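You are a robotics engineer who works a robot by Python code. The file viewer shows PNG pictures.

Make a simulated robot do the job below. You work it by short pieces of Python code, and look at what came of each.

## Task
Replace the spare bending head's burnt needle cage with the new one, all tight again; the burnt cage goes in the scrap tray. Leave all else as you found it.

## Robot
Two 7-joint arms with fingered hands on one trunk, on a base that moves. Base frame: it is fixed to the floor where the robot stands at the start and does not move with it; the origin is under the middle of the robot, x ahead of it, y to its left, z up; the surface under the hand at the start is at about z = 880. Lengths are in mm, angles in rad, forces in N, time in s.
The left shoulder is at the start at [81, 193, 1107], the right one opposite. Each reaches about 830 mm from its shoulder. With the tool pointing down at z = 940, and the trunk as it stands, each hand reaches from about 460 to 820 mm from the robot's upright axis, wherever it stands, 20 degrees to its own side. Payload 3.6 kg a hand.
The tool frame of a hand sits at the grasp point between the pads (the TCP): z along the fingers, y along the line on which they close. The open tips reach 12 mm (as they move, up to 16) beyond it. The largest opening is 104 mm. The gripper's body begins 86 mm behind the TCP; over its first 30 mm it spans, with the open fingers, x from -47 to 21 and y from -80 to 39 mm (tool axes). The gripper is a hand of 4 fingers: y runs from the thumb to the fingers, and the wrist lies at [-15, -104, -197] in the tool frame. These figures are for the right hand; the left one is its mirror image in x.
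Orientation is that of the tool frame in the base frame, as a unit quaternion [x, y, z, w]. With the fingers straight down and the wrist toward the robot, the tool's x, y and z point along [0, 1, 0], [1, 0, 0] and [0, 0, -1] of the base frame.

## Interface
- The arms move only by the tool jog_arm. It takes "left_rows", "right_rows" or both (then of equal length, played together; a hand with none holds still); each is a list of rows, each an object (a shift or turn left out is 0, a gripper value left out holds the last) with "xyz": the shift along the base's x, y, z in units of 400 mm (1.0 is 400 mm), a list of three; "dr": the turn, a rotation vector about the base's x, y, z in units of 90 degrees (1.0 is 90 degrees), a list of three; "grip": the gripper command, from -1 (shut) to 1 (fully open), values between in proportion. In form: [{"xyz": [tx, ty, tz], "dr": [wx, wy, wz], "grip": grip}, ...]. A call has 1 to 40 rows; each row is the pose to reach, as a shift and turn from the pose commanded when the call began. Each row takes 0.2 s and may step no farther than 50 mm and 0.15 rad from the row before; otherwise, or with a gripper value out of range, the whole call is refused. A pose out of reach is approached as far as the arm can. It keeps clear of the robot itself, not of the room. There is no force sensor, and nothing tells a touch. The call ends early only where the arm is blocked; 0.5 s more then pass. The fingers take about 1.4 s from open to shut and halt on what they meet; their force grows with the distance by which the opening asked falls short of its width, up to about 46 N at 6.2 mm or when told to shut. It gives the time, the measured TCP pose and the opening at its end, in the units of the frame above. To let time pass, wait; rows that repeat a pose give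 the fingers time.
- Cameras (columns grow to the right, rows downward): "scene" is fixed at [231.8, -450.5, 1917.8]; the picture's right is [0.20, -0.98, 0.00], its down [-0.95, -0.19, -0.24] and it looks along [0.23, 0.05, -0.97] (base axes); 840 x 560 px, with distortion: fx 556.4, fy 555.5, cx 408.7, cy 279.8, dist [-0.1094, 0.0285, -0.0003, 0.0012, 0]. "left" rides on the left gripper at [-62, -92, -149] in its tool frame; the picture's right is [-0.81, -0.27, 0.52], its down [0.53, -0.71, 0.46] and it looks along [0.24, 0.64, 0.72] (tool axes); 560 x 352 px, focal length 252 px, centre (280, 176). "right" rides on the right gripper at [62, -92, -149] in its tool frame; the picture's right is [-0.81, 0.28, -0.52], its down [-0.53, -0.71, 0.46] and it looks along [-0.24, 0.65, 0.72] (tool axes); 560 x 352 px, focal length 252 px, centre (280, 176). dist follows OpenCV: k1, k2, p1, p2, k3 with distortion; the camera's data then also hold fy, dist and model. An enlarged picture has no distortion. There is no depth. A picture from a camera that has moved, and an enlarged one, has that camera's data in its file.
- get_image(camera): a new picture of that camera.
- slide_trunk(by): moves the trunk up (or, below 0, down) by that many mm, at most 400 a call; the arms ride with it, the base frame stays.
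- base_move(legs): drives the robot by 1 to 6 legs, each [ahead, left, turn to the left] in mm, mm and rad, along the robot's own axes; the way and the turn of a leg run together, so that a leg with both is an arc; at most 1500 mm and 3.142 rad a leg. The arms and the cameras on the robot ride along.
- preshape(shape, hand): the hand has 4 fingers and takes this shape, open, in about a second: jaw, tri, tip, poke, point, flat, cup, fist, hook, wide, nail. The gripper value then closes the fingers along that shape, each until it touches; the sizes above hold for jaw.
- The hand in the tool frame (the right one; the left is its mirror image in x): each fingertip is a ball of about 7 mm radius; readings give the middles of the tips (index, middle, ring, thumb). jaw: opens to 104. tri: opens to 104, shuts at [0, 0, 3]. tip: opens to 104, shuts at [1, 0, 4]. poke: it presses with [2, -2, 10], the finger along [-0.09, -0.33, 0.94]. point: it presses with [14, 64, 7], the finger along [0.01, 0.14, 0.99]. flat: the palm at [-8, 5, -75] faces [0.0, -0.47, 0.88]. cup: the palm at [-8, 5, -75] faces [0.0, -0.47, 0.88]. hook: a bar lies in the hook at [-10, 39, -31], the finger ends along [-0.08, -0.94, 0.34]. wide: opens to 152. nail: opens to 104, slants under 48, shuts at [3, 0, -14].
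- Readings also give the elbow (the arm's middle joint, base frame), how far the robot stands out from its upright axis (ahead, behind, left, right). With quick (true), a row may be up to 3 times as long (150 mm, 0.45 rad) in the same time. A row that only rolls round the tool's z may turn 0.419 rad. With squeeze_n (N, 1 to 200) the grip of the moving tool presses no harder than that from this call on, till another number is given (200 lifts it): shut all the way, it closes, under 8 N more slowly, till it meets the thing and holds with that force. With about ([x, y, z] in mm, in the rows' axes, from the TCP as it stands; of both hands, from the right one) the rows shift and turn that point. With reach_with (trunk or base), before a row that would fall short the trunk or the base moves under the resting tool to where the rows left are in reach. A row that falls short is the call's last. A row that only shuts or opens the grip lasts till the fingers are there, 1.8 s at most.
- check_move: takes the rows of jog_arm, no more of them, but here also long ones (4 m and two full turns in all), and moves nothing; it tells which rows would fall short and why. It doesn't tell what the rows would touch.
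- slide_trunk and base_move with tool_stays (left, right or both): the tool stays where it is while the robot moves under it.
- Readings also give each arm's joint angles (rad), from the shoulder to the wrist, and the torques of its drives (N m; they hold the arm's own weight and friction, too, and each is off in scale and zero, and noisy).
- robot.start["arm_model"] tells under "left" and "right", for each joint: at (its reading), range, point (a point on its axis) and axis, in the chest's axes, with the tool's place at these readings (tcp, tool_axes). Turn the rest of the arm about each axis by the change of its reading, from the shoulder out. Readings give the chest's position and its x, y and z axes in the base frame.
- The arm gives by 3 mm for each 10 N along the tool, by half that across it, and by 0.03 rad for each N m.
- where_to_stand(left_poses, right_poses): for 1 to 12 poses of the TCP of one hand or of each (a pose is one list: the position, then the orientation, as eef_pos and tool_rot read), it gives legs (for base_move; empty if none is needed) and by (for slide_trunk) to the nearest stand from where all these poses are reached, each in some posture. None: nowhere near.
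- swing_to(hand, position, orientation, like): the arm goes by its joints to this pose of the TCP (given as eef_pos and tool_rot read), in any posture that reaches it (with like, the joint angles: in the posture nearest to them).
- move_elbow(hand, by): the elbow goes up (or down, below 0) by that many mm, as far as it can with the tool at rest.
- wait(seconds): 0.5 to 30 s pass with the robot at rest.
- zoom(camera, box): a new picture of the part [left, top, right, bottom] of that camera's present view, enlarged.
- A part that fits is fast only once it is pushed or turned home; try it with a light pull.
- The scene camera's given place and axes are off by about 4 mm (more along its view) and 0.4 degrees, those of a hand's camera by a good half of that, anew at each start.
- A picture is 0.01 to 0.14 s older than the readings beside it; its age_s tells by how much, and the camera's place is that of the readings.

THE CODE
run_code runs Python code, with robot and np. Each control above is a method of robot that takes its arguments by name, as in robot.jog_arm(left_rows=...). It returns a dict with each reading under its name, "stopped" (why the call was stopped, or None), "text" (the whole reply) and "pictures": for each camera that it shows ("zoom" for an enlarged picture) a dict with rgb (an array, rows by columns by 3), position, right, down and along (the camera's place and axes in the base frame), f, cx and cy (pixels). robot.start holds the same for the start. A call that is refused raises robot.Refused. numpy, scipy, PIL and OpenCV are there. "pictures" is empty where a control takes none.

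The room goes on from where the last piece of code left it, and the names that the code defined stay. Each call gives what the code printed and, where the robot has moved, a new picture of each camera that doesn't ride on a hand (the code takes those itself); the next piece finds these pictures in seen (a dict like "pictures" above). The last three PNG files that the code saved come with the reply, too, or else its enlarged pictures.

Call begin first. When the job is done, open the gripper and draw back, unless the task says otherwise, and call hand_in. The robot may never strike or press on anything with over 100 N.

Request:
begin()

```text
The code runs in /workdir/runs/start0.
t: 0.0
left_eef_pos: [484.1, -22.2, 1196.3]
left_tool_rot: [0.707, 0.708, 0.0, 0.0]
left_width: 103.6
left_shape: jaw
left_fingertips: [[-6.0, 58.4, 2.6], [11.3, 58.4, 4.1], [28.5, 60.0, 0.1], [0.3, -59.3, 2.4]]
left_joint angles: [2.517, 0.216, -1.066, 1.6, 1.302, -2.011, 1.258]
left_joint torques: [12.76, 1.91, 5.52, -1.6, -0.51, 0.12, 0.16]
left_elbow: [362.2, 236.5, 1236.3]
right_eef_pos: [299.9, -380.4, 1169.0]
right_tool_rot: [0.707, 0.707, 0.0, 0.0]
right_width: 103.6
right_shape: jaw
right_fingertips: [[6.0, 57.8, 2.7], [-10.9, 59.3, 4.3], [-28.3, 59.1, -0.2], [-0.1, -58.7, 1.9]]
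right_joint angles: [0.054, 1.525, 1.66, 2.107, 1.829, -2.011, 0.546]
right_joint torques: [2.92, 11.74, 2.89, -1.89, -0.34, 0.62, 0.06]
right_elbow: [88.2, -507.3, 1119.1]
trunk travel left (down, up): [-339.0, 197.0]
robot x, y, heading: [-4.4, -0.7, -0.002]
stands out: [560.0, 276.0, 304.0, 569.0]
chest position: [63.2, 0.3, 1118.6]
chest axes: [[0.8459, 0.0, -0.5334], [0.0, 1.0, 0.0], [0.5334, 0.0, 0.8459]]
at 0 s; pictures: scene
```

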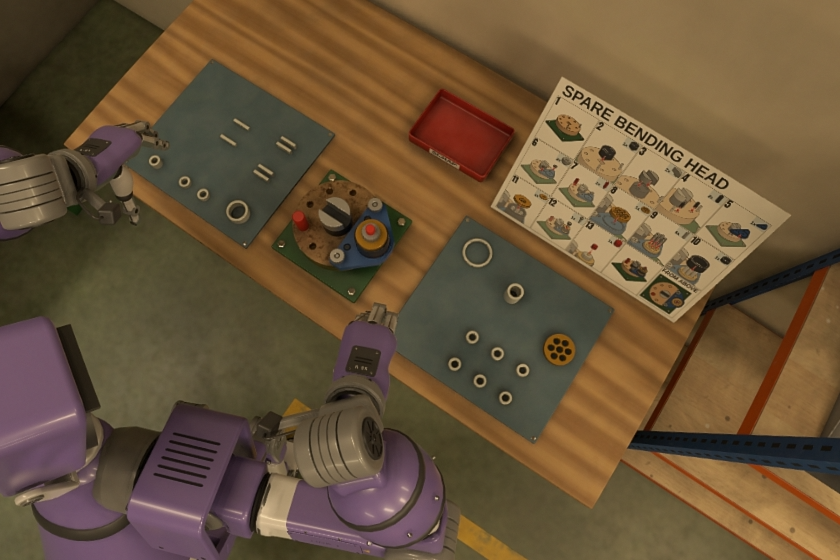

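```python
from PIL import Image
import json
def save(p,name):
    Image.fromarray(np.asarray(p['rgb']).astype(np.uint8)).save(name)
def Z(cam,box,name):
    r=robot.zoom(camera=cam,box=box); p=r['pictures']['zoom']; save(p,name); return p
p=Z('scene',[480,65,800,330],'a.png'); print(p['rgb'].shape,{k:v for k,v in p.items() if k!='rgb'})
p=Z('scene',[265,160,425,310],'b.png')
p=Z('scene',[390,205,620,445],'c.png')
print(robot.start.keys()); print(robot.start['text'])
print(robot.start['arm_model'])
```

```text
(564, 840, 3) {'position': array([ 231.8, -450.5, 1917.8]), 'right': array([ 0.1991, -0.98  ,  0.    ]), 'down': array([-0.9523, -0.1935, -0.2362]), 'along': array([ 0.2315,  0.047 , -0.9717]), 'f': 1111.6, 'cx': -68.1, 'cy': 458.2, 'age_s': 0.106}
dict_keys(['stopped', 'text', 't', 'left_eef_pos', 'left_tool_rot', 'left_width', 'left_shape', 'left_fingertips', 'left_joint angles', 'left_joint torques', 'left_elbow', 'right_eef_pos', 'right_tool_rot', 'right_width', 'right_shape', 'right_fingertips', 'right_joint angles', 'right_joint torques', 'right_elbow', 'trunk travel left (down, up)', 'robot x, y, heading', 'stands out', 'chest position', 'chest axes', 'pictures', 'arm_model'])
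t: 0.0
left_eef_pos: [484.1, -22.2, 1196.3]
left_tool_rot: [0.707, 0.708, 0.0, 0.0]
left_width: 103.6
left_shape: jaw
left_fingertips: [[-6.0, 58.4, 2.6], [11.3, 58.4, 4.1], [28.5, 60.0, 0.1], [0.3, -59.3, 2.4]]
left_joint angles: [2.517, 0.216, -1.066, 1.6, 1.302, -2.011, 1.258]
left_joint torques: [12.76, 1.91, 5.52, -1.6, -0.51, 0.12, 0.16]
left_elbow: [362.2, 236.5, 1236.3]
right_eef_pos: [299.9, -380.4, 1169.0]
right_tool_rot: [0.707, 0.707, 0.0, 0.0]
right_width: 103.6
right_shape: jaw
right_fingertips: [[6.0, 57.8, 2.7], [-10.9, 59.3, 4.3], [-28.3, 59.1, -0.2], [-0.1, -58.7, 1.9]]
right_joint angles: [0.054, 1.525, 1.66, 2.107, 1.829, -2.011, 0.546]
right_joint torques: [2.92, 11.74, 2.89, -1.89, -0.34, 0.62, 0.06]
right_elbow: [88.2, -507.3, 1119.1]
trunk travel left (down, up): [-339.0, 197.0]
robot x, y, heading: [-4.4, -0.7, -0.002]
stands out: [560.0, 276.0, 304.0, 569.0]
chest position: [63.2, 0.3, 1118.6]
chest axes: [[0.8459, 0.0, -0.5334], [0.0, 1.0, 0.0], [0.5334, 0.0, 0.8459]]
{'left': {'at': [2.51711, 0.21625, -1.06692, 1.60012, 1.30184, -2.0101, 1.25838], 'range': [[-1.15192, 2.96706], [-0.40143, 2.56563], [-2.56563, 2.56563], [0.03491, 2.51327], [-2.86234, 2.86234], [-2.00713, 2.00713], [-3.00197, 3.00197]], 'point': [[20.0, 124.6, 0.0], [20.0, 192.6, 0.0], [73.5, 212.7, 74.2], [190.0, 234.6, 259.9], [178.9, 160.8, 321.3], [120.4, -7.9, 401.8], [171.8, -7.9, 382.3]], 'axis': [[0.0, -1.0, 0.0], [-0.8113, 0.0, 0.5847], [-0.5711, -0.2146, -0.7924], [0.771, -0.4716, -0.4279], [0.2985, 0.8612, -0.4114], [-0.3375, -0.308, -0.8895], [-0.9349, -0.0003, 0.3548]], 'slides': [False, False, False, False, False, False, False], 'tcp': [313.9, -22.8, 290.7], 'tool_axes': [[-0.0005, 1.0, -0.0005], [0.846, 0.0007, 0.5331], [0.5331, -0.0001, -0.846]]}, 'right': {'at':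 [0.0548, 1.52489, 1.65928, 2.10609, 1.82876, -2.0101, 0.54594], 'range': [[-1.15192, 2.96706], [-0.40143, 2.56563], [-2.56563, 2.56563], [0.03491, 2.51327], [-2.86234, 2.86234], [-2.00713, 2.00713], [-3.00197, 3.00197]], 'point': [[20.0, -124.6, 0.0], [20.0, -192.6, 0.0], [20.2, -286.1, -4.3], [16.6, -505.6, 14.5], [3.1, -488.0, 108.6], [-21.1, -395.9, 279.7], [30.3, -395.9, 260.2]], 'axis': [[0.0, -1.0, 0.0], [-0.9985, 0.0, -0.0547], [0.0025, -0.9989, -0.0459], [-0.9898, 0.0041, -0.1426], [-0.1239, 0.4702, 0.8738], [0.1843, -0.8544, 0.4859], [0.9352, 0.0003, -0.3542]], 'slides': [False, False, False, False, False, False, False], 'tcp': [172.5, -380.9, 168.7], 'tool_axes': [[-0.0005, 1.0, -0.0005], [0.8457, 0.0007, 0.5337], [0.5337, -0.0001, -0.8457]]}}
at 0 s; pictures: a.png, b.png, c.png
```

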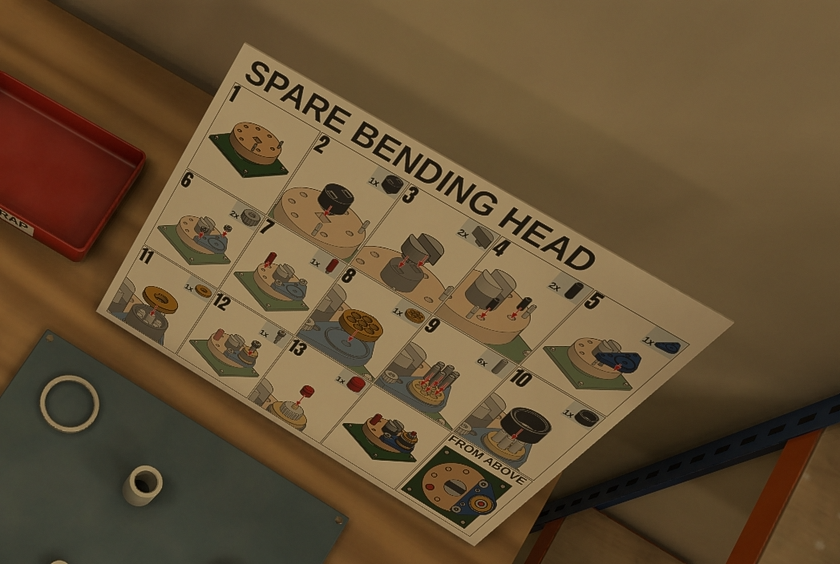

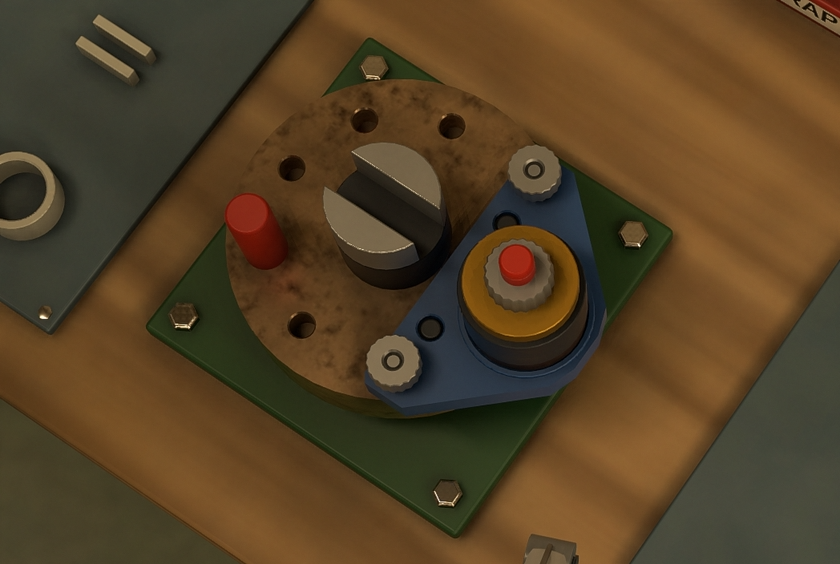

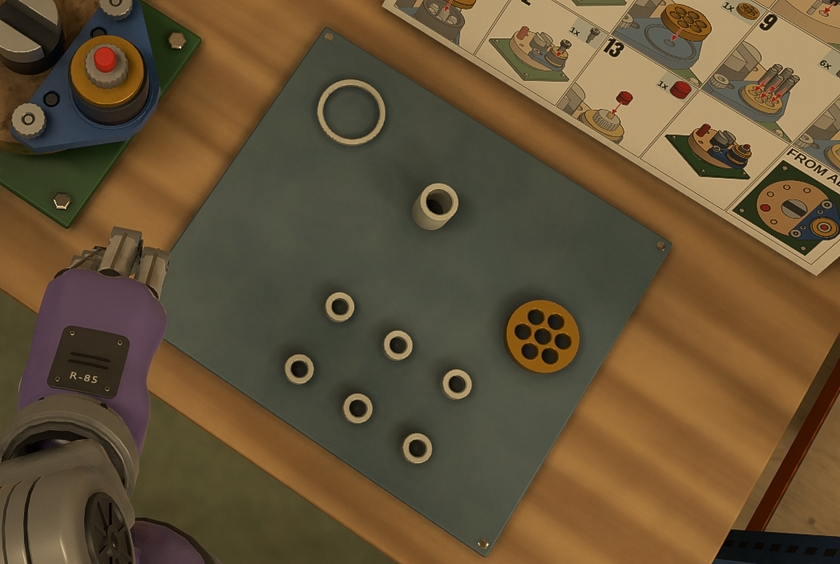

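```python
p=Z('scene',[575,185,680,255],'a.png')
p=Z('scene',[630,225,735,295],'b.png')
p=Z('scene',[490,180,630,275],'c.png')
```

```text
at 0 s; pictures: a.png, b.png, c.png
```

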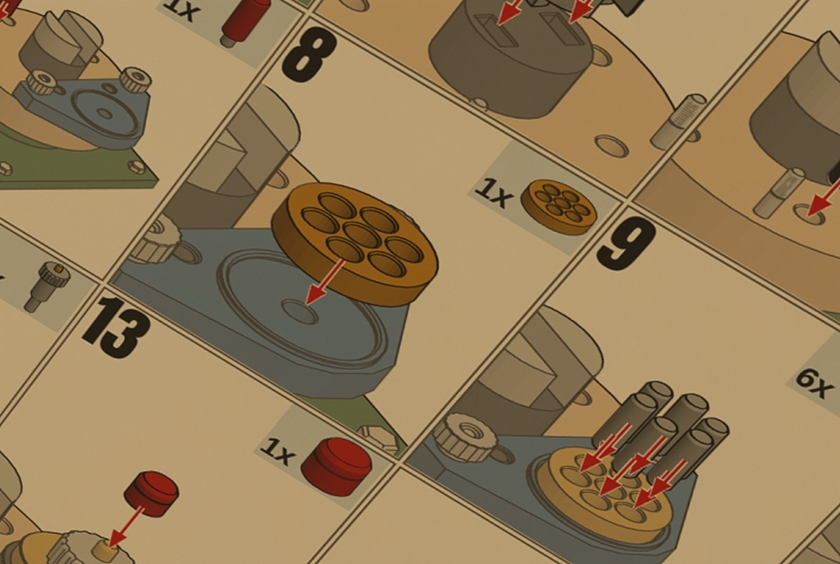

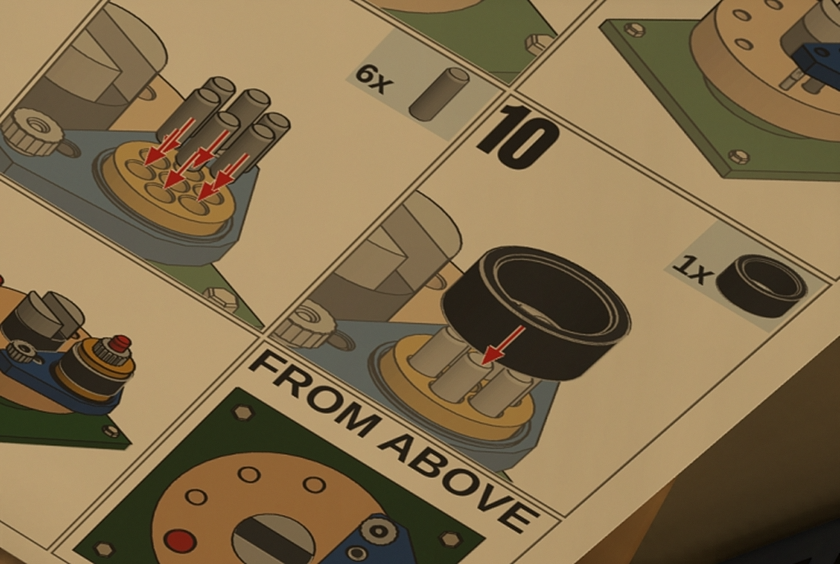

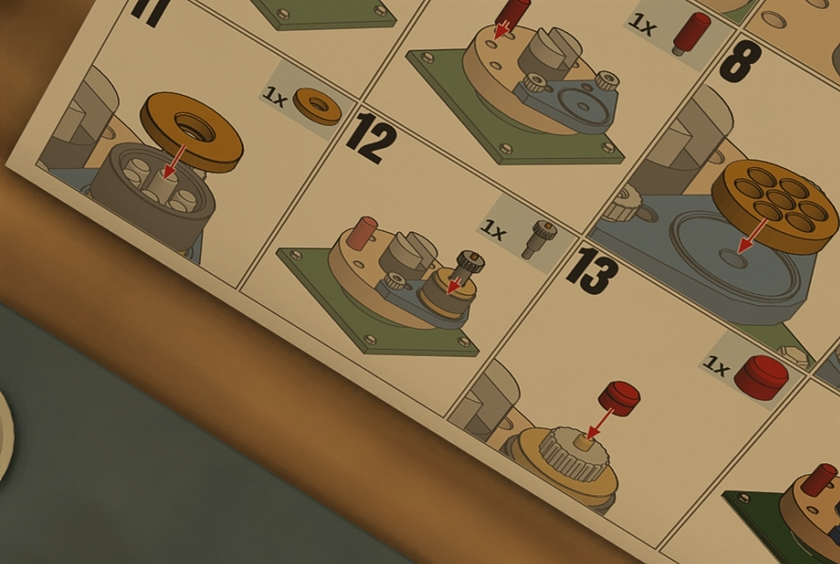

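```python
p=Z('scene',[545,205,605,255],'a.png')
p=Z('scene',[125,50,345,255],'b.png')
p=Z('scene',[340,190,410,280],'c.png')
```

```text
at 0 s; pictures: a.png, b.png, c.png
```

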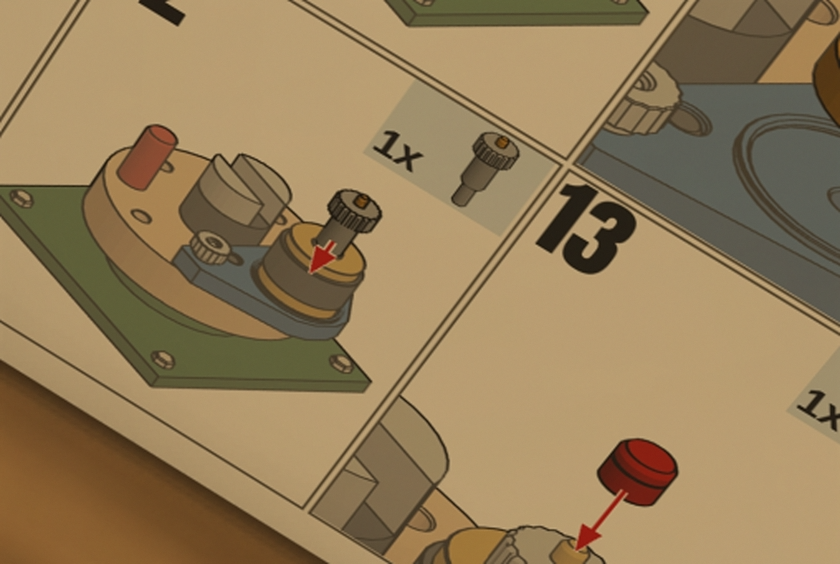

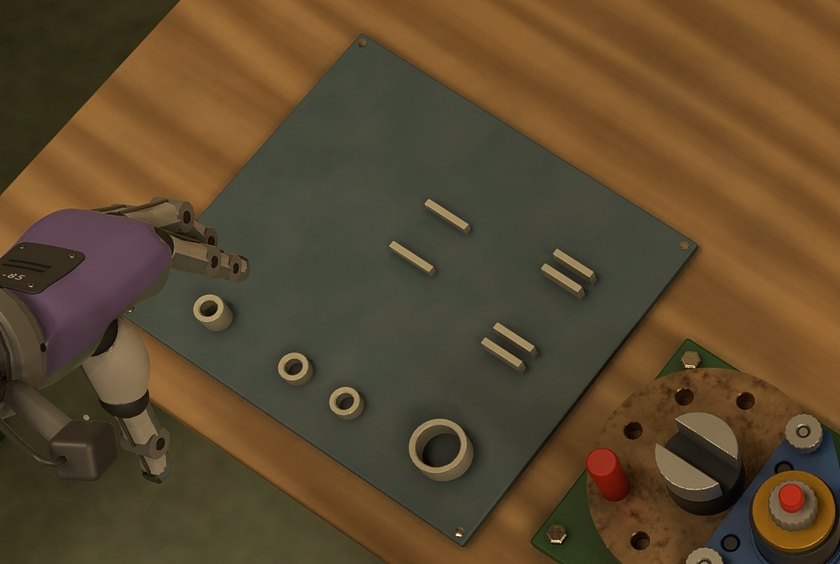

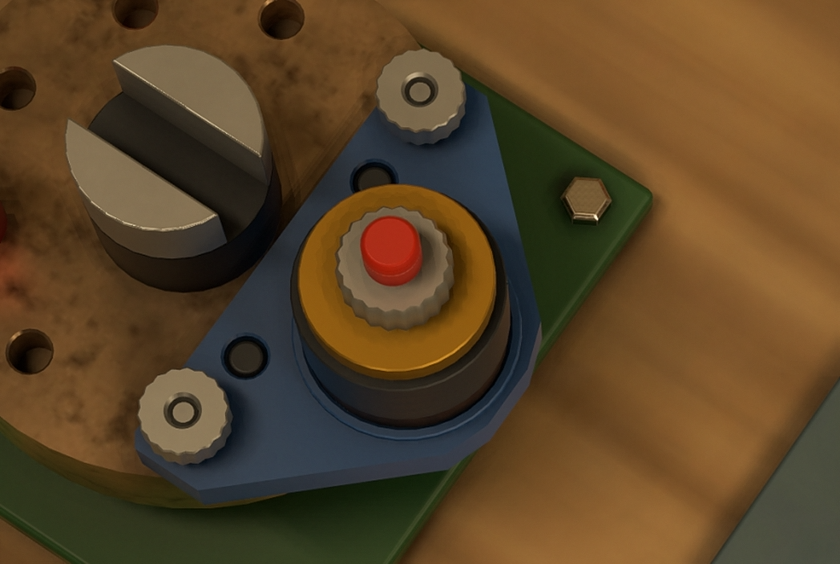

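```python
import cv2
from scipy.spatial.transform import Rotation as Rot
np.set_printoptions(precision=1,suppress=True,linewidth=160)
def ray(p,u,v):
    if p.get('dist') is not None:
        K=np.array([[p['f'],0,p['cx']],[0,p.get('fy',p['f']),p['cy']],[0,0,1]])
        x,y=cv2.undistortPoints(np.array([[[u,v]]],float),K,np.array(p['dist'],float))[0,0]
    else:
        x=(u-p['cx'])/p['f']; y=(v-p['cy'])/p['f']
    d=np.array(p['along'])+x*np.array(p['right'])+y*np.array(p['down'])
    return np.array(p['position'],float),d/np.linalg.norm(d)
def onz(p,u,v,z):
    o,d=ray(p,u,v); return o+d*(z-o[2])/d[2]
def proj(p,X):
    X=np.atleast_2d(X)-np.array(p['position'])
    c=np.stack([X@p['right'],X@p['down'],X@p['along']],1)
    if p.get('dist') is not None:
        K=np.array([[p['f'],0,p['cx']],[0,p.get('fy',p['f']),p['cy']],[0,0,1]])
        return cv2.projectPoints(c,np.zeros(3),np.zeros(3),K,np.array(p['dist'],float))[0][:,0]
    return np.stack([c[:,0]/c[:,2]*p['f']+p['cx'],c[:,1]/c[:,2]*p['f']+p['cy']],1)
S=robot.start['pictures']['scene']; print({k:v for k,v in S.items() if k!='rgb'})
for n,(u,v,z) in dict(cap=(371,230,990),cage=(559,349,890),ring=(477,252,885),tall=(514,291,910),n1=(472,337,895),n2=(497,353,895),n3=(523,370,895),n4=(454,364,895),n5=(480,381,895),n6=(505,398,895),tray=(462,135,885),
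   m1=(468,216,882),m2=(614,310,882),m3=(534,441,882),g1=(333,170,890),g2=(411,221,890),g3=(354,301,890),g4=(273,246,890),t1=(65,145,880),t2=(591,507,880),lring=(237,211,895)).items():
    print(n,onz(S,u,v,z))
for c in ['left','right']:
    r=robot.get_image(camera=c); save(r['pictures'][c],c+'.png'); print({k:v for k,v in r['pictures'][c].items() if k!='rgb'})
```

```text
{'position': array([ 231.8, -450.5, 1917.8]), 'right': array([ 0.2, -1. ,  0. ]), 'down': array([-1. , -0.2, -0.2]), 'along': array([ 0.2,  0. , -1. ]), 'f': 556.4, 'cx': 408.7, 'cy': 279.8, 'fy': 555.5, 'dist': array([-0.1,  0. , -0. ,  0. ,  0. ]), 'model': 'radial', 'age_s': 0.106}
cap [ 528.  -322.7  990. ]
cage [ 402.2 -701.3  890. ]
ring [ 558.6 -519.1  885. ]
tall [ 489.8 -598.1  910. ]
n1 [ 391.9 -537.5  895. ]
n2 [ 371.7 -587.9  895. ]
n3 [ 350.2 -640.1  895. ]
n4 [ 336.3 -513.9  895. ]
n5 [ 315.2 -566.   895. ]
n6 [ 293.8 -616.   895. ]
tray [ 800.5 -446.8  885. ]
m1 [ 629.2 -489.3  882. ]
m2 [ 498.4 -797.9  882. ]
m3 [ 228.4 -683.   882. ]
g1 [ 669.4 -206.2  890. ]
g2 [ 593.6 -381.6  890. ]
g3 [ 415.7 -307.9  890. ]
g4 [ 490.5 -128.7  890. ]
t1 [624.3 383.7 880. ]
t2 [ 132.4 -803.9  880. ]
lring [545.2 -40.4 895. ]
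{'position': array([ 392.7,  -84.7, 1344. ]), 'right': array([-0.3, -0.8, -0.5]), 'down': array([-0.7,  0.5, -0.5]), 'along': array([ 0.6,  0.2, -0.7]), 'f': 251.7, 'cx': 280.0, 'cy': 176.0, 'age_s': 0.024}
{'position': array([ 208.6, -318.7, 1317.8]), 'right': array([ 0.3, -0.8,  0.5]), 'down': array([-0.7, -0.5, -0.5]), 'along': array([ 0.6, -0.2, -0.7]), 'f': 251.7, 'cx': 280.0, 'cy': 176.0, 'age_s': 0.017}
at 0 s; pictures: left.png, right.png
```

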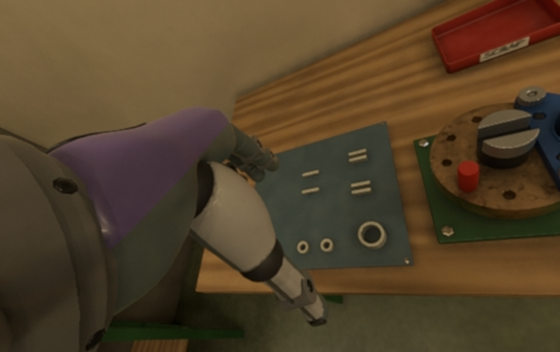

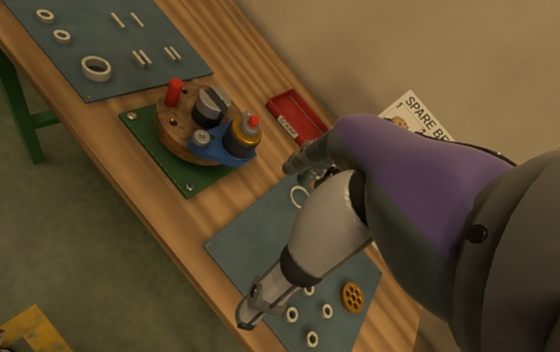

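```python
import time
def Rdown(yaw):
    # tool y direction (thumb->fingers) at angle yaw (deg) from base x
    a=np.radians(yaw); y=np.array([np.cos(a),np.sin(a),0]); z=np.array([0,0,-1.]); x=np.cross(y,z)
    return Rot.from_matrix(np.stack([x,y,z],1))
print(Rdown(0).as_quat())
def pose(p,R): return [float(x) for x in p]+[float(x) for x in R.as_quat()]
r=robot.where_to_stand(right_poses=[pose([528,-323,990],Rdown(-23)),pose([402,-701,890],Rdown(-23)),pose([294,-616,900],Rdown(-23)),pose([392,-537,900],Rdown(-23))])
print(r)
r=robot.where_to_stand(right_poses=[pose([528,-323,990],Rdown(-23)),pose([402,-701,890],Rdown(-23)),pose([800,-447,900],Rdown(-23))])
print(r)
r=robot.check_move(right_rows=[{'xyz':[228/400,57/400,-100/400],'dr':[0,0,-0.25]}]); print(r['text'])
```

```text
[0.7 0.7 0.  0. ]
{'stopped': None, 'text': 'legs: [[0.0, -75.0, 0.0]]\nby: 0.0', 'legs': [[0.0, -75.0, 0.0]], 'by': 0.0, 'pictures': {}}
{'stopped': None, 'text': 'legs: [[150.0, -75.0, 0.0]]\nby: -100.0', 'legs': [[150.0, -75.0, 0.0]], 'by': -100.0, 'pictures': {}}
every row is in reach
right fingertips at the last pose, as now bent (base frame): [[583.0, -340.0, 1066.0], [578.0, -357.0, 1065.0], [571.0, -372.0, 1069.0], [473.0, -301.0, 1067.0]]
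at 0 s; pictures: scene
```

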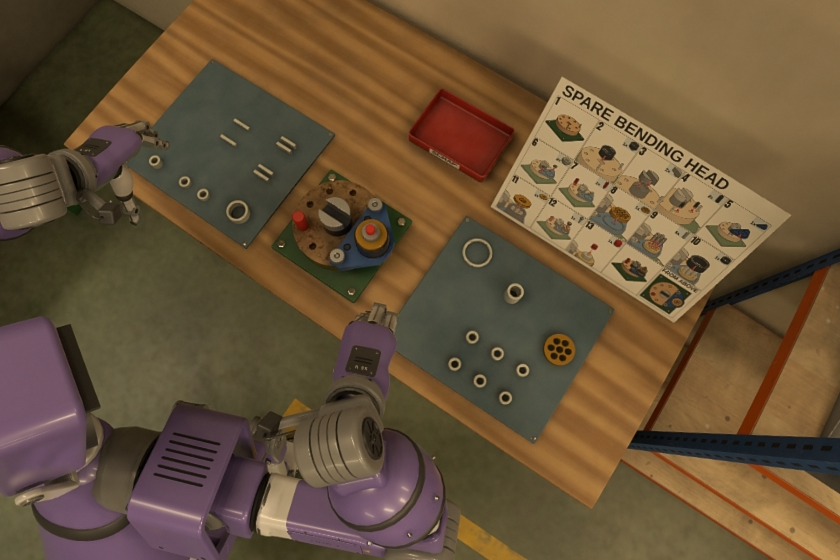

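```python
from scipy.optimize import least_squares
AM=robot.start['arm_model']
def fk_chest(h,q):
    m=AM[h]; T=np.eye(4)
    for i in range(7):
        R=Rot.from_rotvec(np.array(m['axis'][i])/np.linalg.norm(m['axis'][i])*(q[i]-m['at'][i])).as_matrix(); p=np.array(m['point'][i])
        A=np.eye(4);A[:3,:3]=R;A[:3,3]=p-R@p; T=T@A
        if i==2: elb=(T@np.r_[m['point'][3],1])[:3]
    B=np.eye(4);B[:3,:3]=np.array(m['tool_axes']).T;B[:3,3]=m['tcp']
    return T@B,elb
def chestT(r):
    C=np.eye(4);C[:3,:3]=np.array(r['chest axes']).T;C[:3,3]=r['chest position'];return C
C0=chestT(robot.start)
print((C0@fk_chest('right',robot.start['right_joint angles'])[0]).round(3))
def ik(h,C,p,R,q0,w=0.5):
    rg=np.array(AM[h]['range']); Rm=R.as_matrix()
    def f(q):
        T=C@fk_chest(h,q)[0]
        return np.r_[T[:3,3]-p,300*Rot.from_matrix(T[:3,:3]@Rm.T).as_rotvec(),w*(q-q0)]
    s=least_squares(f,np.clip(q0,rg[:,0]+1e-3,rg[:,1]-1e-3),bounds=(rg[:,0],rg[:,1]),max_nfev=40)
    return s.x,np.linalg.norm(s.fun[:6])
q0=np.array(robot.start['right_joint angles'])
t0=time.time()
for P in [(611,34,1000),(550,34,1000),(550,-100,1000),(611,-100,1000),(500,-200,1000),(550,-270,910),(640,-364,895),(480,-220,910)]:
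    out=[]
    for yaw in range(-90,181,30):
        q,e=ik('right',C0,np.array(P,float),Rdown(yaw),q0); out.append(f'{yaw}:{e:.0f}')
    print(P,out)
print(time.time()-t0)
```

```text
[[  -0.     1.    -0.   298.9]
 [   1.     0.    -0.  -380.5]
 [  -0.    -0.    -1.  1169.1]
 [   0.     0.     0.     1. ]]
(611, 34, 1000) ['-90:201', '-60:166', '-30:123', '0:82', '30:54', '60:52', '90:77', '120:117', '150:160', '180:197']
(550, 34, 1000) ['-90:182', '-60:150', '-30:108', '0:65', '30:33', '60:24', '90:44', '120:82', '150:126', '180:165']
(550, -100, 1000) ['-90:84', '-60:48', '-30:6', '0:0', '30:0', '60:0', '90:0', '120:14', '150:56', '180:88']
(611, -100, 1000) ['-90:108', '-60:70', '-30:26', '0:0', '30:0', '60:0', '90:13', '120:57', '150:98', '180:128']
(500, -200, 1000) ['-90:0', '-60:0', '-30:0', '0:0', '30:0', '60:0', '90:0', '120:0', '150:0', '180:14']
(550, -270, 910) ['-90:0', '-60:0', '-30:0', '0:0', '30:0', '60:0', '90:0', '120:0', '150:2', '180:19']
(640, -364, 895) ['-90:0', '-60:0', '-30:0', '0:0', '30:0', '60:0', '90:29', '120:59', '150:73', '180:82']
(480, -220, 910) ['-90:0', '-60:0', '-30:0', '0:0', '30:0', '60:0', '90:0', '120:0', '150:0', '180:0']
12.012845754623413
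at 0 s; pictures: none, as the robot has not moved
```

```python
REF={}
REF['head']=Z('scene',[265,160,425,310],'ref_head.png')
REF['roller']=Z('scene',[335,200,410,275],'ref_roller.png')
REF['ring']=Z('scene',[450,230,540,315],'ref_ring.png')
REF['sock']=Z('scene',[440,322,540,412],'ref_sock.png')
REF['cage']=Z('scene',[530,322,590,376],'ref_cage.png')
def show(r,h='right'):
    print('t',r['t'],'stop',r['stopped'],h,r[h+'_eef_pos'],r[h+'_tool_rot'],'w',r[h+'_width'],'q',r[h+'_joint angles'])
r=robot.base_move(legs=[[40,-100,0]]); print(r['text'])
```

```text
t: 1.9
left_eef_pos: [524.4, -123.7, 1195.9]
left_tool_rot: [0.707, 0.707, 0.0, 0.0]
left_width: 103.6
left_shape: jaw
left_fingertips: [[-6.0, 58.4, 2.6], [11.3, 58.4, 4.1], [28.5, 60.0, 0.1], [0.3, -59.3, 2.4]]
left_joint angles: [2.517, 0.216, -1.066, 1.6, 1.302, -2.011, 1.258]
left_joint torques: [12.43, 1.92, 5.47, -1.9, -0.49, 0.1, 0.16]
left_elbow: [402.9, 135.3, 1236.6]
right_eef_pos: [338.6, -481.3, 1168.7]
right_tool_rot: [0.708, 0.706, 0.0, 0.0]
right_width: 103.6
right_shape: jaw
right_fingertips: [[6.0, 57.8, 2.7], [-10.9, 59.3, 4.3], [-28.3, 59.1, -0.2], [-0.1, -58.7, 1.9]]
right_joint angles: [0.054, 1.525, 1.66, 2.107, 1.829, -2.011, 0.546]
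right_joint torques: [2.93, 11.65, 2.95, -1.72, -0.32, 0.6, 0.08]
right_elbow: [123.6, -606.0, 1120.3]
trunk travel left (down, up): [-339.0, 197.0]
robot x, y, heading: [41.1, -101.6, -0.001]
stands out: [561.0, 276.0, 304.0, 569.0]
chest position: [103.9, -100.6, 1118.0]
chest axes: [[0.8458, -0.0013, -0.5335], [0.0017, 1.0, 0.0004], [0.5335, -0.0013, 0.8458]]
at 2 s; pictures: scene, ref_ring.png, ref_sock.png, ref_cage.png
```

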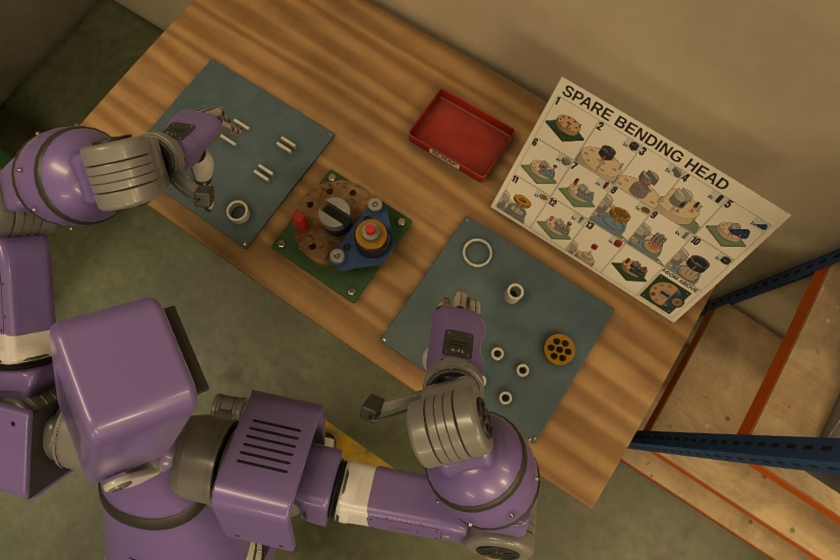

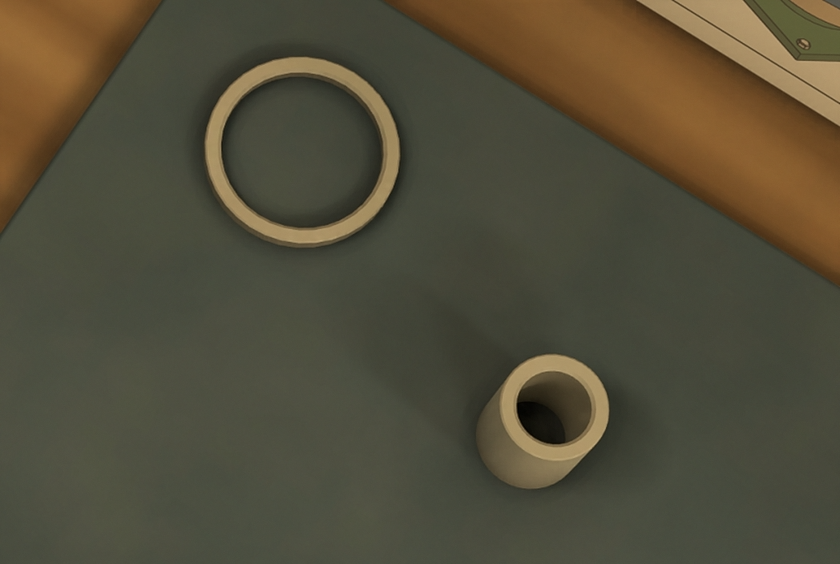

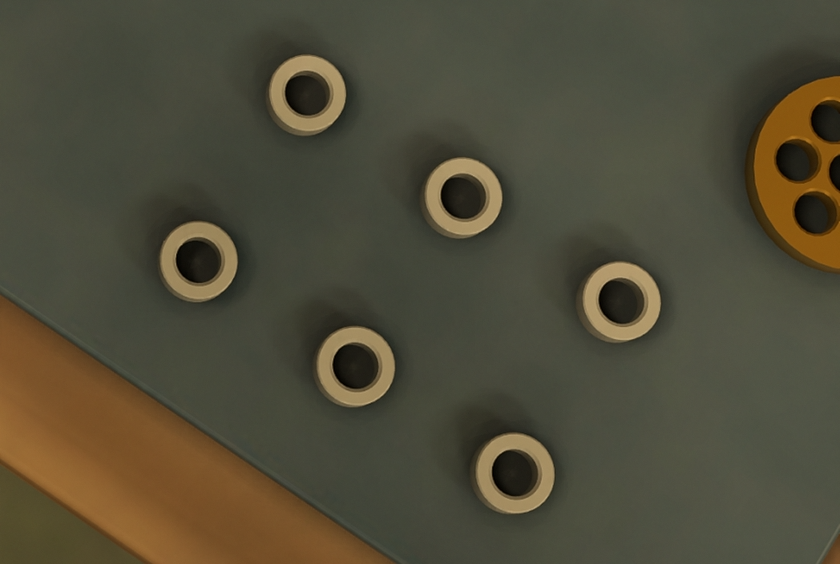

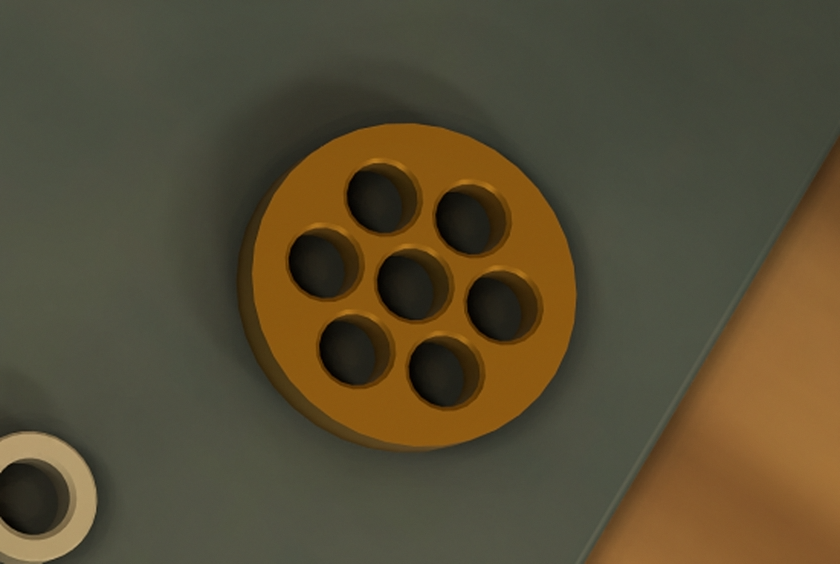

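```python
LAST={'r':r}
def upd(r):
    if 'right_eef_pos' in r: LAST['r']=r
    return r
def cur(h):
    r=LAST['r']; return np.array(r[h+'_eef_pos'],float),Rot.from_quat(r[h+'_tool_rot'])
def yaw_of(R):
    y=R.as_matrix()[:,1]; return np.degrees(np.arctan2(y[1],y[0]))
def tilt_of(R):
    z=R.as_matrix()[:,2]; return np.degrees(z[:2])
def st(h='right'):
    r=LAST['r'];p,R=cur(h)
    print(f"t {r['t']} stop {r['stopped']} {h} {p} yaw {yaw_of(R):.1f} tilt {tilt_of(R)} w {r[h+'_width']} q {r[h+'_joint angles']}")
def jog(h,rows,**kw):
    r=upd(robot.jog_arm(**{h+'_rows':rows},**kw))
    if r['stopped']: print('STOPPED',r['stopped'])
    return r
def rel(h,d=(0,0,0),rv=(0,0,0),step=25,astep=0.12,grip=None,hold=0,**kw):
    d=np.array(d,float);rv=np.array(rv,float)
    n=int(max(1,np.ceil(np.linalg.norm(d)/step-1e-9),np.ceil(np.linalg.norm(rv)/astep-1e-9)))
    done=0
    while done<n:
        m=min(40-hold,n-done)
        rows=[{'xyz':list(map(float,d*(i+1)/n/400)),'dr':list(map(float,rv*(i+1)/n/(np.pi/2)))} for i in range(m)]
        rows+= [dict(rows[-1]) for _ in range(hold)]
        if grip is not None:
            for x in rows: x['grip']=float(grip)
        r=jog(h,rows,**kw); done+=m
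        if r['stopped']: break
    return r
def goto(h,p=None,R=None,step=25,astep=0.12,fix=0,**kw):
    p0,R0=cur(h)
    p=p0 if p is None else np.array(p,float); R=R0 if R is None else R
    r=rel(h,p-p0,(R*R0.inv()).as_rotvec(),step,astep,**kw)
    for i in range(fix):
        if r['stopped']: break
        p0,R0=cur(h)
        if np.linalg.norm(p-p0)<0.25 and (R*R0.inv()).magnitude()<0.003: break
        r=rel(h,p-p0,(R*R0.inv()).as_rotvec(),step,astep)
    return r
def gv(w,mx=104.): return float(np.clip(2*w/mx-1,-1,1))
def grip(h,w=None,g=None,n=1,**kw):
    g=gv(w) if g is None else g
    return jog(h,[{'grip':g}]*n,**kw)
def G(cam,name=None):
    r=upd(robot.get_image(camera=cam)); p=r['pictures'][cam]
    if name: save(p,name)
    return p
r=upd(robot.preshape(shape='tip',hand='right')); print(r['right_fingertips'],r['right_width'])
for w in [80,60,40,30,20,14,12,8,0]:
    r=grip('right',w); print(w,r['right_width'],r['right_fingertips'])
r=grip('right',20)
G('right','a.png'); Z('right',[200,140,380,300],'b.png'); G('left','c.png')
print(r['text'])
```

```text
[[1.0, 58.1, 2.7], [-8.2, -3.7, -45.6], [-25.0, -7.3, -51.4], [-0.1, -58.7, 1.9]] 103.2
80 76.1 [[1.1, 46.2, 4.6], [-8.3, -2.9, -46.6], [-24.6, -7.1, -54.9], [0.3, -47.0, 2.9]]
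60 58.5 [[1.1, 36.1, 3.8], [-8.9, -3.1, -47.7], [-24.6, -7.1, -54.9], [0.8, -38.0, 3.6]]
40 39.8 [[0.5, 26.6, 4.1], [-7.4, -3.1, -46.8], [-24.6, -7.1, -54.9], [0.2, -28.6, 2.9]]
30 25.5 [[0.4, 19.6, 4.0], [-8.7, -3.7, -46.8], [-24.6, -7.1, -54.9], [0.0, -18.1, 3.2]]
20 15.9 [[0.8, 14.0, 4.3], [-8.6, -2.6, -47.4], [-24.6, -7.1, -54.9], [-0.7, -15.3, 3.0]]
14 14.5 [[0.4, 14.3, 3.6], [-7.2, -4.9, -47.3], [-24.6, -7.1, -54.9], [-0.7, -15.3, 3.0]]
12 10.7 [[1.2, 12.3, 4.0], [-8.3, -4.0, -47.3], [-24.6, -7.1, -54.9], [0.3, -12.8, 3.4]]
8 10.2 [[1.4, 7.0, 1.6], [-9.0, -3.8, -48.6], [-25.0, -6.7, -57.5], [0.0, -6.9, 2.5]]
0 0.0 [[5.3, -5.7, -0.9], [-9.0, -2.9, -48.7], [-25.0, -6.7, -57.5], [-3.6, 6.6, -1.7]]
t: 12.1
left_eef_pos: [524.4, -123.5, 1196.0]
left_tool_rot: [0.707, 0.707, 0.0, 0.0]
left_width: 103.6
left_shape: jaw
left_fingertips: [[-6.0, 58.4, 2.6], [11.3, 58.4, 4.1], [28.5, 60.0, 0.1], [0.3, -59.3, 2.4]]
left_joint angles: [2.517, 0.216, -1.066, 1.6, 1.302, -2.011, 1.258]
left_joint torques: [12.92, 2.01, 5.62, -1.73, -0.49, 0.14, 0.13]
left_elbow: [404.5, 132.0, 1235.9]
right_eef_pos: [338.5, -481.1, 1168.9]
right_tool_rot: [0.708, 0.706, 0.0, 0.0]
right_width: 17.3
right_shape: tip
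right_fingertips: [[0.1, 15.8, 3.5], [-9.0, -2.8, -47.2], [-25.8, -6.6, -56.1], [-0.7, -18.3, 2.4]]
right_joint angles: [0.054, 1.525, 1.66, 2.107, 1.829, -2.011, 0.546]
right_joint torques: [2.99, 11.5, 2.84, -1.63, -0.32, 0.59, 0.06]
right_elbow: [124.1, -606.7, 1121.3]
right joints allow a turn about the tool's z of: [0.0, -1.222]
trunk travel left (down, up): [-339.0, 197.0]
robot x, y, heading: [41.2, -101.8, -0.001]
stands out: [560.0, 276.0, 304.0, 569.0]
chest position: [103.8, -100.4, 1118.0]
chest axes: [[0.8459, -0.0015, -0.5334], [0.0017, 1.0, 0.0], [0.5334, -0.0009, 0.8459]]
at 12 s; pictures: scene, a.png, b.png, c.png
```

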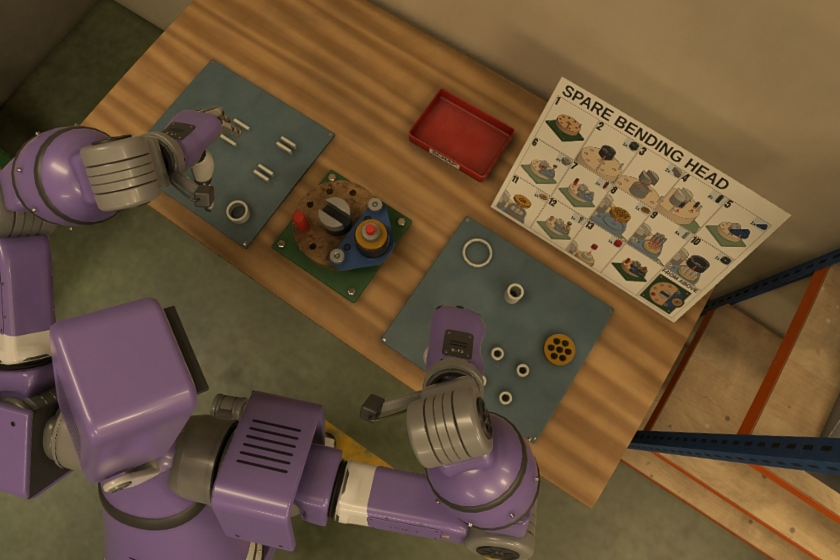

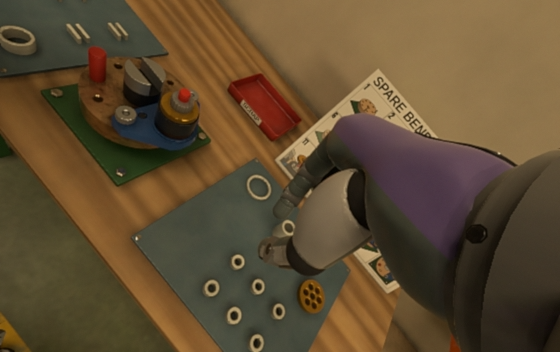

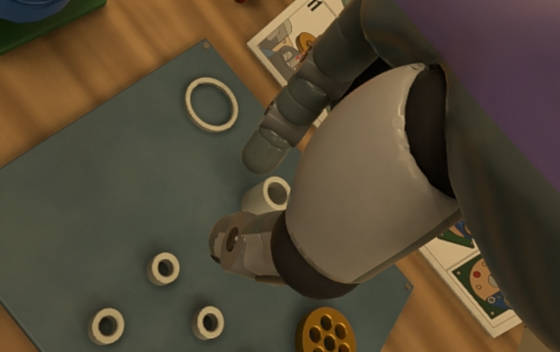

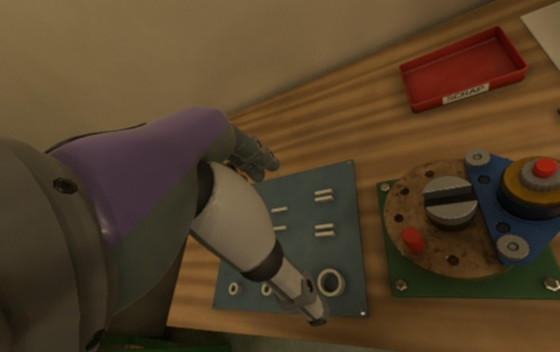

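```python
def mount(h):
    p=G(h); P,R=cur(h); Rm=R.as_matrix()
    return Rm.T@(p['position']-P), Rm.T@np.stack([p['right'],p['down'],p['along']],1)
MT={h:mount(h) for h in ['left','right']}
np.set_printoptions(precision=3)
print(MT)
np.set_printoptions(precision=1)
for h in MT:
    u,s,vt=np.linalg.svd(MT[h][1]); MT[h]=(MT[h][0],u@vt)
def lookpose(h,c,T,uv,roll):
    c=np.array(c,float);T=np.array(T,float)
    d=MT[h][1]@np.array([(uv[0]-280)/251.7,(uv[1]-176)/251.7,1]); d/=np.linalg.norm(d)
    w=(T-c)/np.linalg.norm(T-c)
    up_t=-MT[h][1][:,1]
    R=Rot.align_vectors([w,[0,0,1]],[d,up_t],weights=[1e6,1])[0]
    R=Rot.from_rotvec(w*np.radians(roll))*R
    return c-R.apply(MT[h][0]),R
C=chestT(LAST['r']); ql=np.array(LAST['r']['left_joint angles'])
T=np.array([528,-323,1000.])
for c in [(520,-20,1120),(450,-20,1100),(380,-60,1080),(560,0,1150)]:
  for uv in [(400,150),(330,70)]:
    for roll in [-30,0,30,60]:
        P,R=lookpose('left',c,T,uv,roll); q,e=ik('left',C,P,R,ql)
        print(c,uv,roll,P,'z',R.apply([0,0,1]).round(1),'e %.1f'%e,q,(C@np.r_[fk_chest('left',q)[1],1])[:3])
```

```text
{'left': (array([ -62.3,  -91.2, -147. ]), array([[-0.81 ,  0.534,  0.244],
       [-0.276, -0.713,  0.645],
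       [ 0.518,  0.455,  0.725]])), 'right': (array([  61.742,  -91.275, -147.8  ]), array([[-0.811, -0.532, -0.243],
       [ 0.274, -0.713,  0.645],
       [-0.517,  0.456,  0.724]]))}
(520, -20, 1120) (400, 150) -30 [ 564.9 -136.7  985.2] z [-0.4 -0.6 -0.7] e 0.0 [ 1.5  0.5 -0.7  1.7  1.6 -1.1  0.5] [366.3 226.6 966. ]
(520, -20, 1120) (400, 150) 0 [ 600.6 -147.5 1014.9] z [-0.1 -0.6 -0.8] e 0.0 [ 1.6  0.4 -0.6  1.6  1.5 -1.2 -0.1] [384.2 190.  968. ]
(520, -20, 1120) (400, 150) 30 [ 615.7 -163.8 1057. ] z [ 0.1 -0.6 -0.8] e 0.0 [ 1.6  0.3 -0.5  1.5  1.5 -1.2 -0.6] [397.6 167.3 980.4]
(520, -20, 1120) (400, 150) 60 [ 606.2 -181.2 1100.3] z [ 0.4 -0.6 -0.7] e 0.0 [ 1.8  0.4 -0.7  1.6  1.8 -1.  -1. ] [ 404.8  191.6 1019. ]
(520, -20, 1120) (330, 70) -30 [ 502.7 -122.   968. ] z [-0.7 -0.4 -0.6] e 0.0 [ 1.5  0.4 -0.7  1.6  1.7 -1.5  0.4] [375.9 197.8 958.6]
(520, -20, 1120) (330, 70) 0 [ 557.3 -122.   971.6] z [-0.4 -0.3 -0.9] e 0.0 [ 1.7  0.4 -0.7  1.5  1.6 -1.5 -0.1] [396.  188.6 992. ]
(520, -20, 1120) (330, 70) 30 [ 603.  -132.1 1000.2] z [ 0.1 -0.2 -1. ] e 0.0 [ 1.8  0.4 -0.8  1.5  1.6 -1.3 -0.5] [ 407.4  190.  1025.9]
(520, -20, 1120) (330, 70) 60 [ 627.4 -149.6 1046. ] z [ 0.5 -0.3 -0.8] e 0.0 [ 2.   0.5 -1.1  1.6  1.6 -1.  -0.8] [ 407.7  215.7 1079.5]
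(450, -20, 1100) (400, 150) -30 [ 522.1 -132.3  973.5] z [-0.2 -0.8 -0.6] e 0.0 [ 1.4  0.7 -0.8  2.1  1.3 -0.8  0.9] [321.5 284.9 962.7]
(450, -20, 1100) (400, 150) 0 [ 558.8 -132.9 1003.8] z [ 0.  -0.6 -0.8] e 0.0 [ 1.5  0.7 -0.8  2.   1.3 -0.8  0.4] [341.3 270.5 973.6]
(450, -20, 1100) (400, 150) 30 [ 576.4 -142.5 1047. ] z [ 0.3 -0.6 -0.8] e 0.0 [ 1.5  0.5 -0.6  2.   1.3 -1.  -0.1] [358.  224.1 950.3]
(450, -20, 1100) (400, 150) 60 [ 570.3 -158.8 1091.4] z [ 0.5 -0.6 -0.6] e 0.0 [ 1.7  0.6 -0.9  2.   1.4 -0.7 -0.5] [ 370.8  261.9 1023.4]
(450, -20, 1100) (330, 70) -30 [ 458.4 -133.   955.2] z [-0.6 -0.6 -0.6] e 0.0 [ 1.4  0.6 -0.7  2.   1.6 -1.2  0.7] [329.1 248.4 932.6]
(450, -20, 1100) (330, 70) 0 [ 511.6 -120.5  958.9] z [-0.3 -0.4 -0.9] e 0.0 [ 1.5  0.6 -0.8  1.9  1.5 -1.2  0.3] [355.2 250.  971.5]
(450, -20, 1100) (330, 70) 30 [ 557.9 -118.3  988.2] z [ 0.1 -0.3 -1. ] e 0.0 [ 1.7  0.6 -0.9  1.9  1.4 -1.1 -0.1] [ 373.   253.7 1014.5]
(450, -20, 1100) (330, 70) 60 [ 584.8 -126.9 1035.2] z [ 0.5 -0.2 -0.8] e 0.0 [ 1.9  0.7 -1.1  2.   1.3 -0.9 -0.3] [ 379.9  264.  1065.9]
(380, -60, 1080) (400, 150) -30 [ 481.6 -155.3  960. ] z [-0.  -0.8 -0.6] e 0.0 [ 1.3  0.7 -0.9  2.4  0.6 -0.9  1.5] [300.  278.  929.4]
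(380, -60, 1080) (400, 150) 0 [ 516.4 -145.1  990.8] z [ 0.2 -0.7 -0.7] e 0.0 [ 1.5  0.8 -1.   2.3  0.6 -0.8  1.2] [326.7 292.3 981.3]
(380, -60, 1080) (400, 150) 30 [ 534.9 -148.  1034.6] z [ 0.4 -0.5 -0.7] e 0.0 [ 1.5  0.7 -0.9  2.3  0.7 -0.9  0.6] [342.  267.3 970.5]
(380, -60, 1080) (400, 150) 60 [ 532.1 -163.3 1079.6] z [ 0.7 -0.4 -0.6] e 0.0 [ 2.   0.8 -1.3  2.3  0.5 -0.7  0.6] [ 364.   287.7 1076.5]
(380, -60, 1080) (330, 70) -30 [ 420.7 -173.2  941. ] z [-0.4 -0.7 -0.6] e 0.0 [ 1.4  0.7 -1.   2.3  1.1 -0.9  1.2] [315.8 281.  950.4]
(380, -60, 1080) (330, 70) 0 [ 468.9 -147.3  944.8] z [-0.1 -0.5 -0.9] e 0.0 [ 1.5  0.7 -1.   2.3  1.1 -1.   0.8] [336.9 275.7 973.5]
(380, -60, 1080) (330, 70) 30 [ 512.3 -131.9  974.5] z [ 0.2 -0.3 -0.9] e 0.0 [ 1.8  0.7 -1.1  2.2  1.  -1.   0.6] [ 361.7  279.2 1034.4]
(380, -60, 1080) (330, 70) 60 [ 539.3 -131.2 1022.1] z [ 0.6 -0.1 -0.8] e 0.0 [ 2.1  0.7 -1.3  2.3  0.8 -1.   0.4] [ 376.2  273.9 1099.8]
(560, 0, 1150) (400, 150) -30 [ 590.7 -113.7 1008.8] z [-0.5 -0.6 -0.7] e 0.0 [ 1.7  0.4 -0.7  1.4  1.7 -1.4  0.3] [391.7 201.6 993.4]
(560, 0, 1150) (400, 150) 0 [ 624.6 -130.5 1037.8] z [-0.2 -0.5 -0.8] e 0.0 [ 1.7  0.3 -0.6  1.3  1.6 -1.4 -0.3] [ 408.3  165.5 1005.6]
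(560, 0, 1150) (400, 150) 30 [ 637.4 -150.9 1078.9] z [ 0.1 -0.5 -0.8] e 0.0 [ 1.8  0.2 -0.5  1.3  1.6 -1.4 -0.7] [ 418.   144.8 1022.1]
(560, 0, 1150) (400, 150) 60 [ 625.6 -169.3 1121.2] z [ 0.3 -0.6 -0.7] e 0.0 [ 1.9  0.3 -0.7  1.3  1.9 -1.2 -1.2] [ 419.7  172.8 1057.1]
(560, 0, 1150) (330, 70) -30 [530.9 -90.4 992.6] z [-0.7 -0.3 -0.6] e 0.0 [ 1.7  0.3 -0.7  1.3  1.8 -1.7  0.2] [401.  180.6 997.7]
(560, 0, 1150) (330, 70) 0 [585.1 -97.5 996.1] z [-0.4 -0.2 -0.9] e 0.0 [ 1.8  0.3 -0.8  1.2  1.7 -1.6 -0.3] [ 416.1  170.8 1036.8]
(560, 0, 1150) (330, 70) 30 [ 629.  -114.8 1024. ] z [ 0.  -0.2 -1. ] e 0.0 [ 1.9  0.3 -0.8  1.2  1.6 -1.5 -0.7] [ 422.5  163.3 1059.6]
(560, 0, 1150) (330, 70) 60 [ 650.8 -137.7 1068.8] z [ 0.4 -0.3 -0.9] e 0.0 [ 2.   0.4 -1.   1.3  1.8 -1.2 -1.1] [ 419.3  187.6 1095.1]
at 12 s; pictures: none, as the robot has not moved
```

```python
r=upd(robot.preshape(shape='fist',hand='left'))
P,R=lookpose('left',(510,10,1140),(528,-323,1010),(400,150),25); print(P)
goto('left',P,R); st('left')
goto('right',(528,-323,1100),Rdown(0)); st()
G('left','a.png'); Z('left',[330,30,500,200],'b.png'); G('right','c.png')
```

```text
[ 608.7 -128.6 1070.3]
t 16.6 stop None left [ 608.4 -131.1 1070.3] yaw -73.5 tilt [  6.5 -32.5] w 0.1 q [1.792, 0.559, -0.84, 1.6, 1.817, -0.953, -0.463]
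t 19.3 stop None right [ 528.1 -322.1 1099.8] yaw -0.2 tilt [-0.1 -0.1] w 19.3 q [-0.291, 2.058, 1.379, 2.054, 1.541, -1.443, 0.969]
at 19 s; pictures: scene, a.png, b.png, c.png
```

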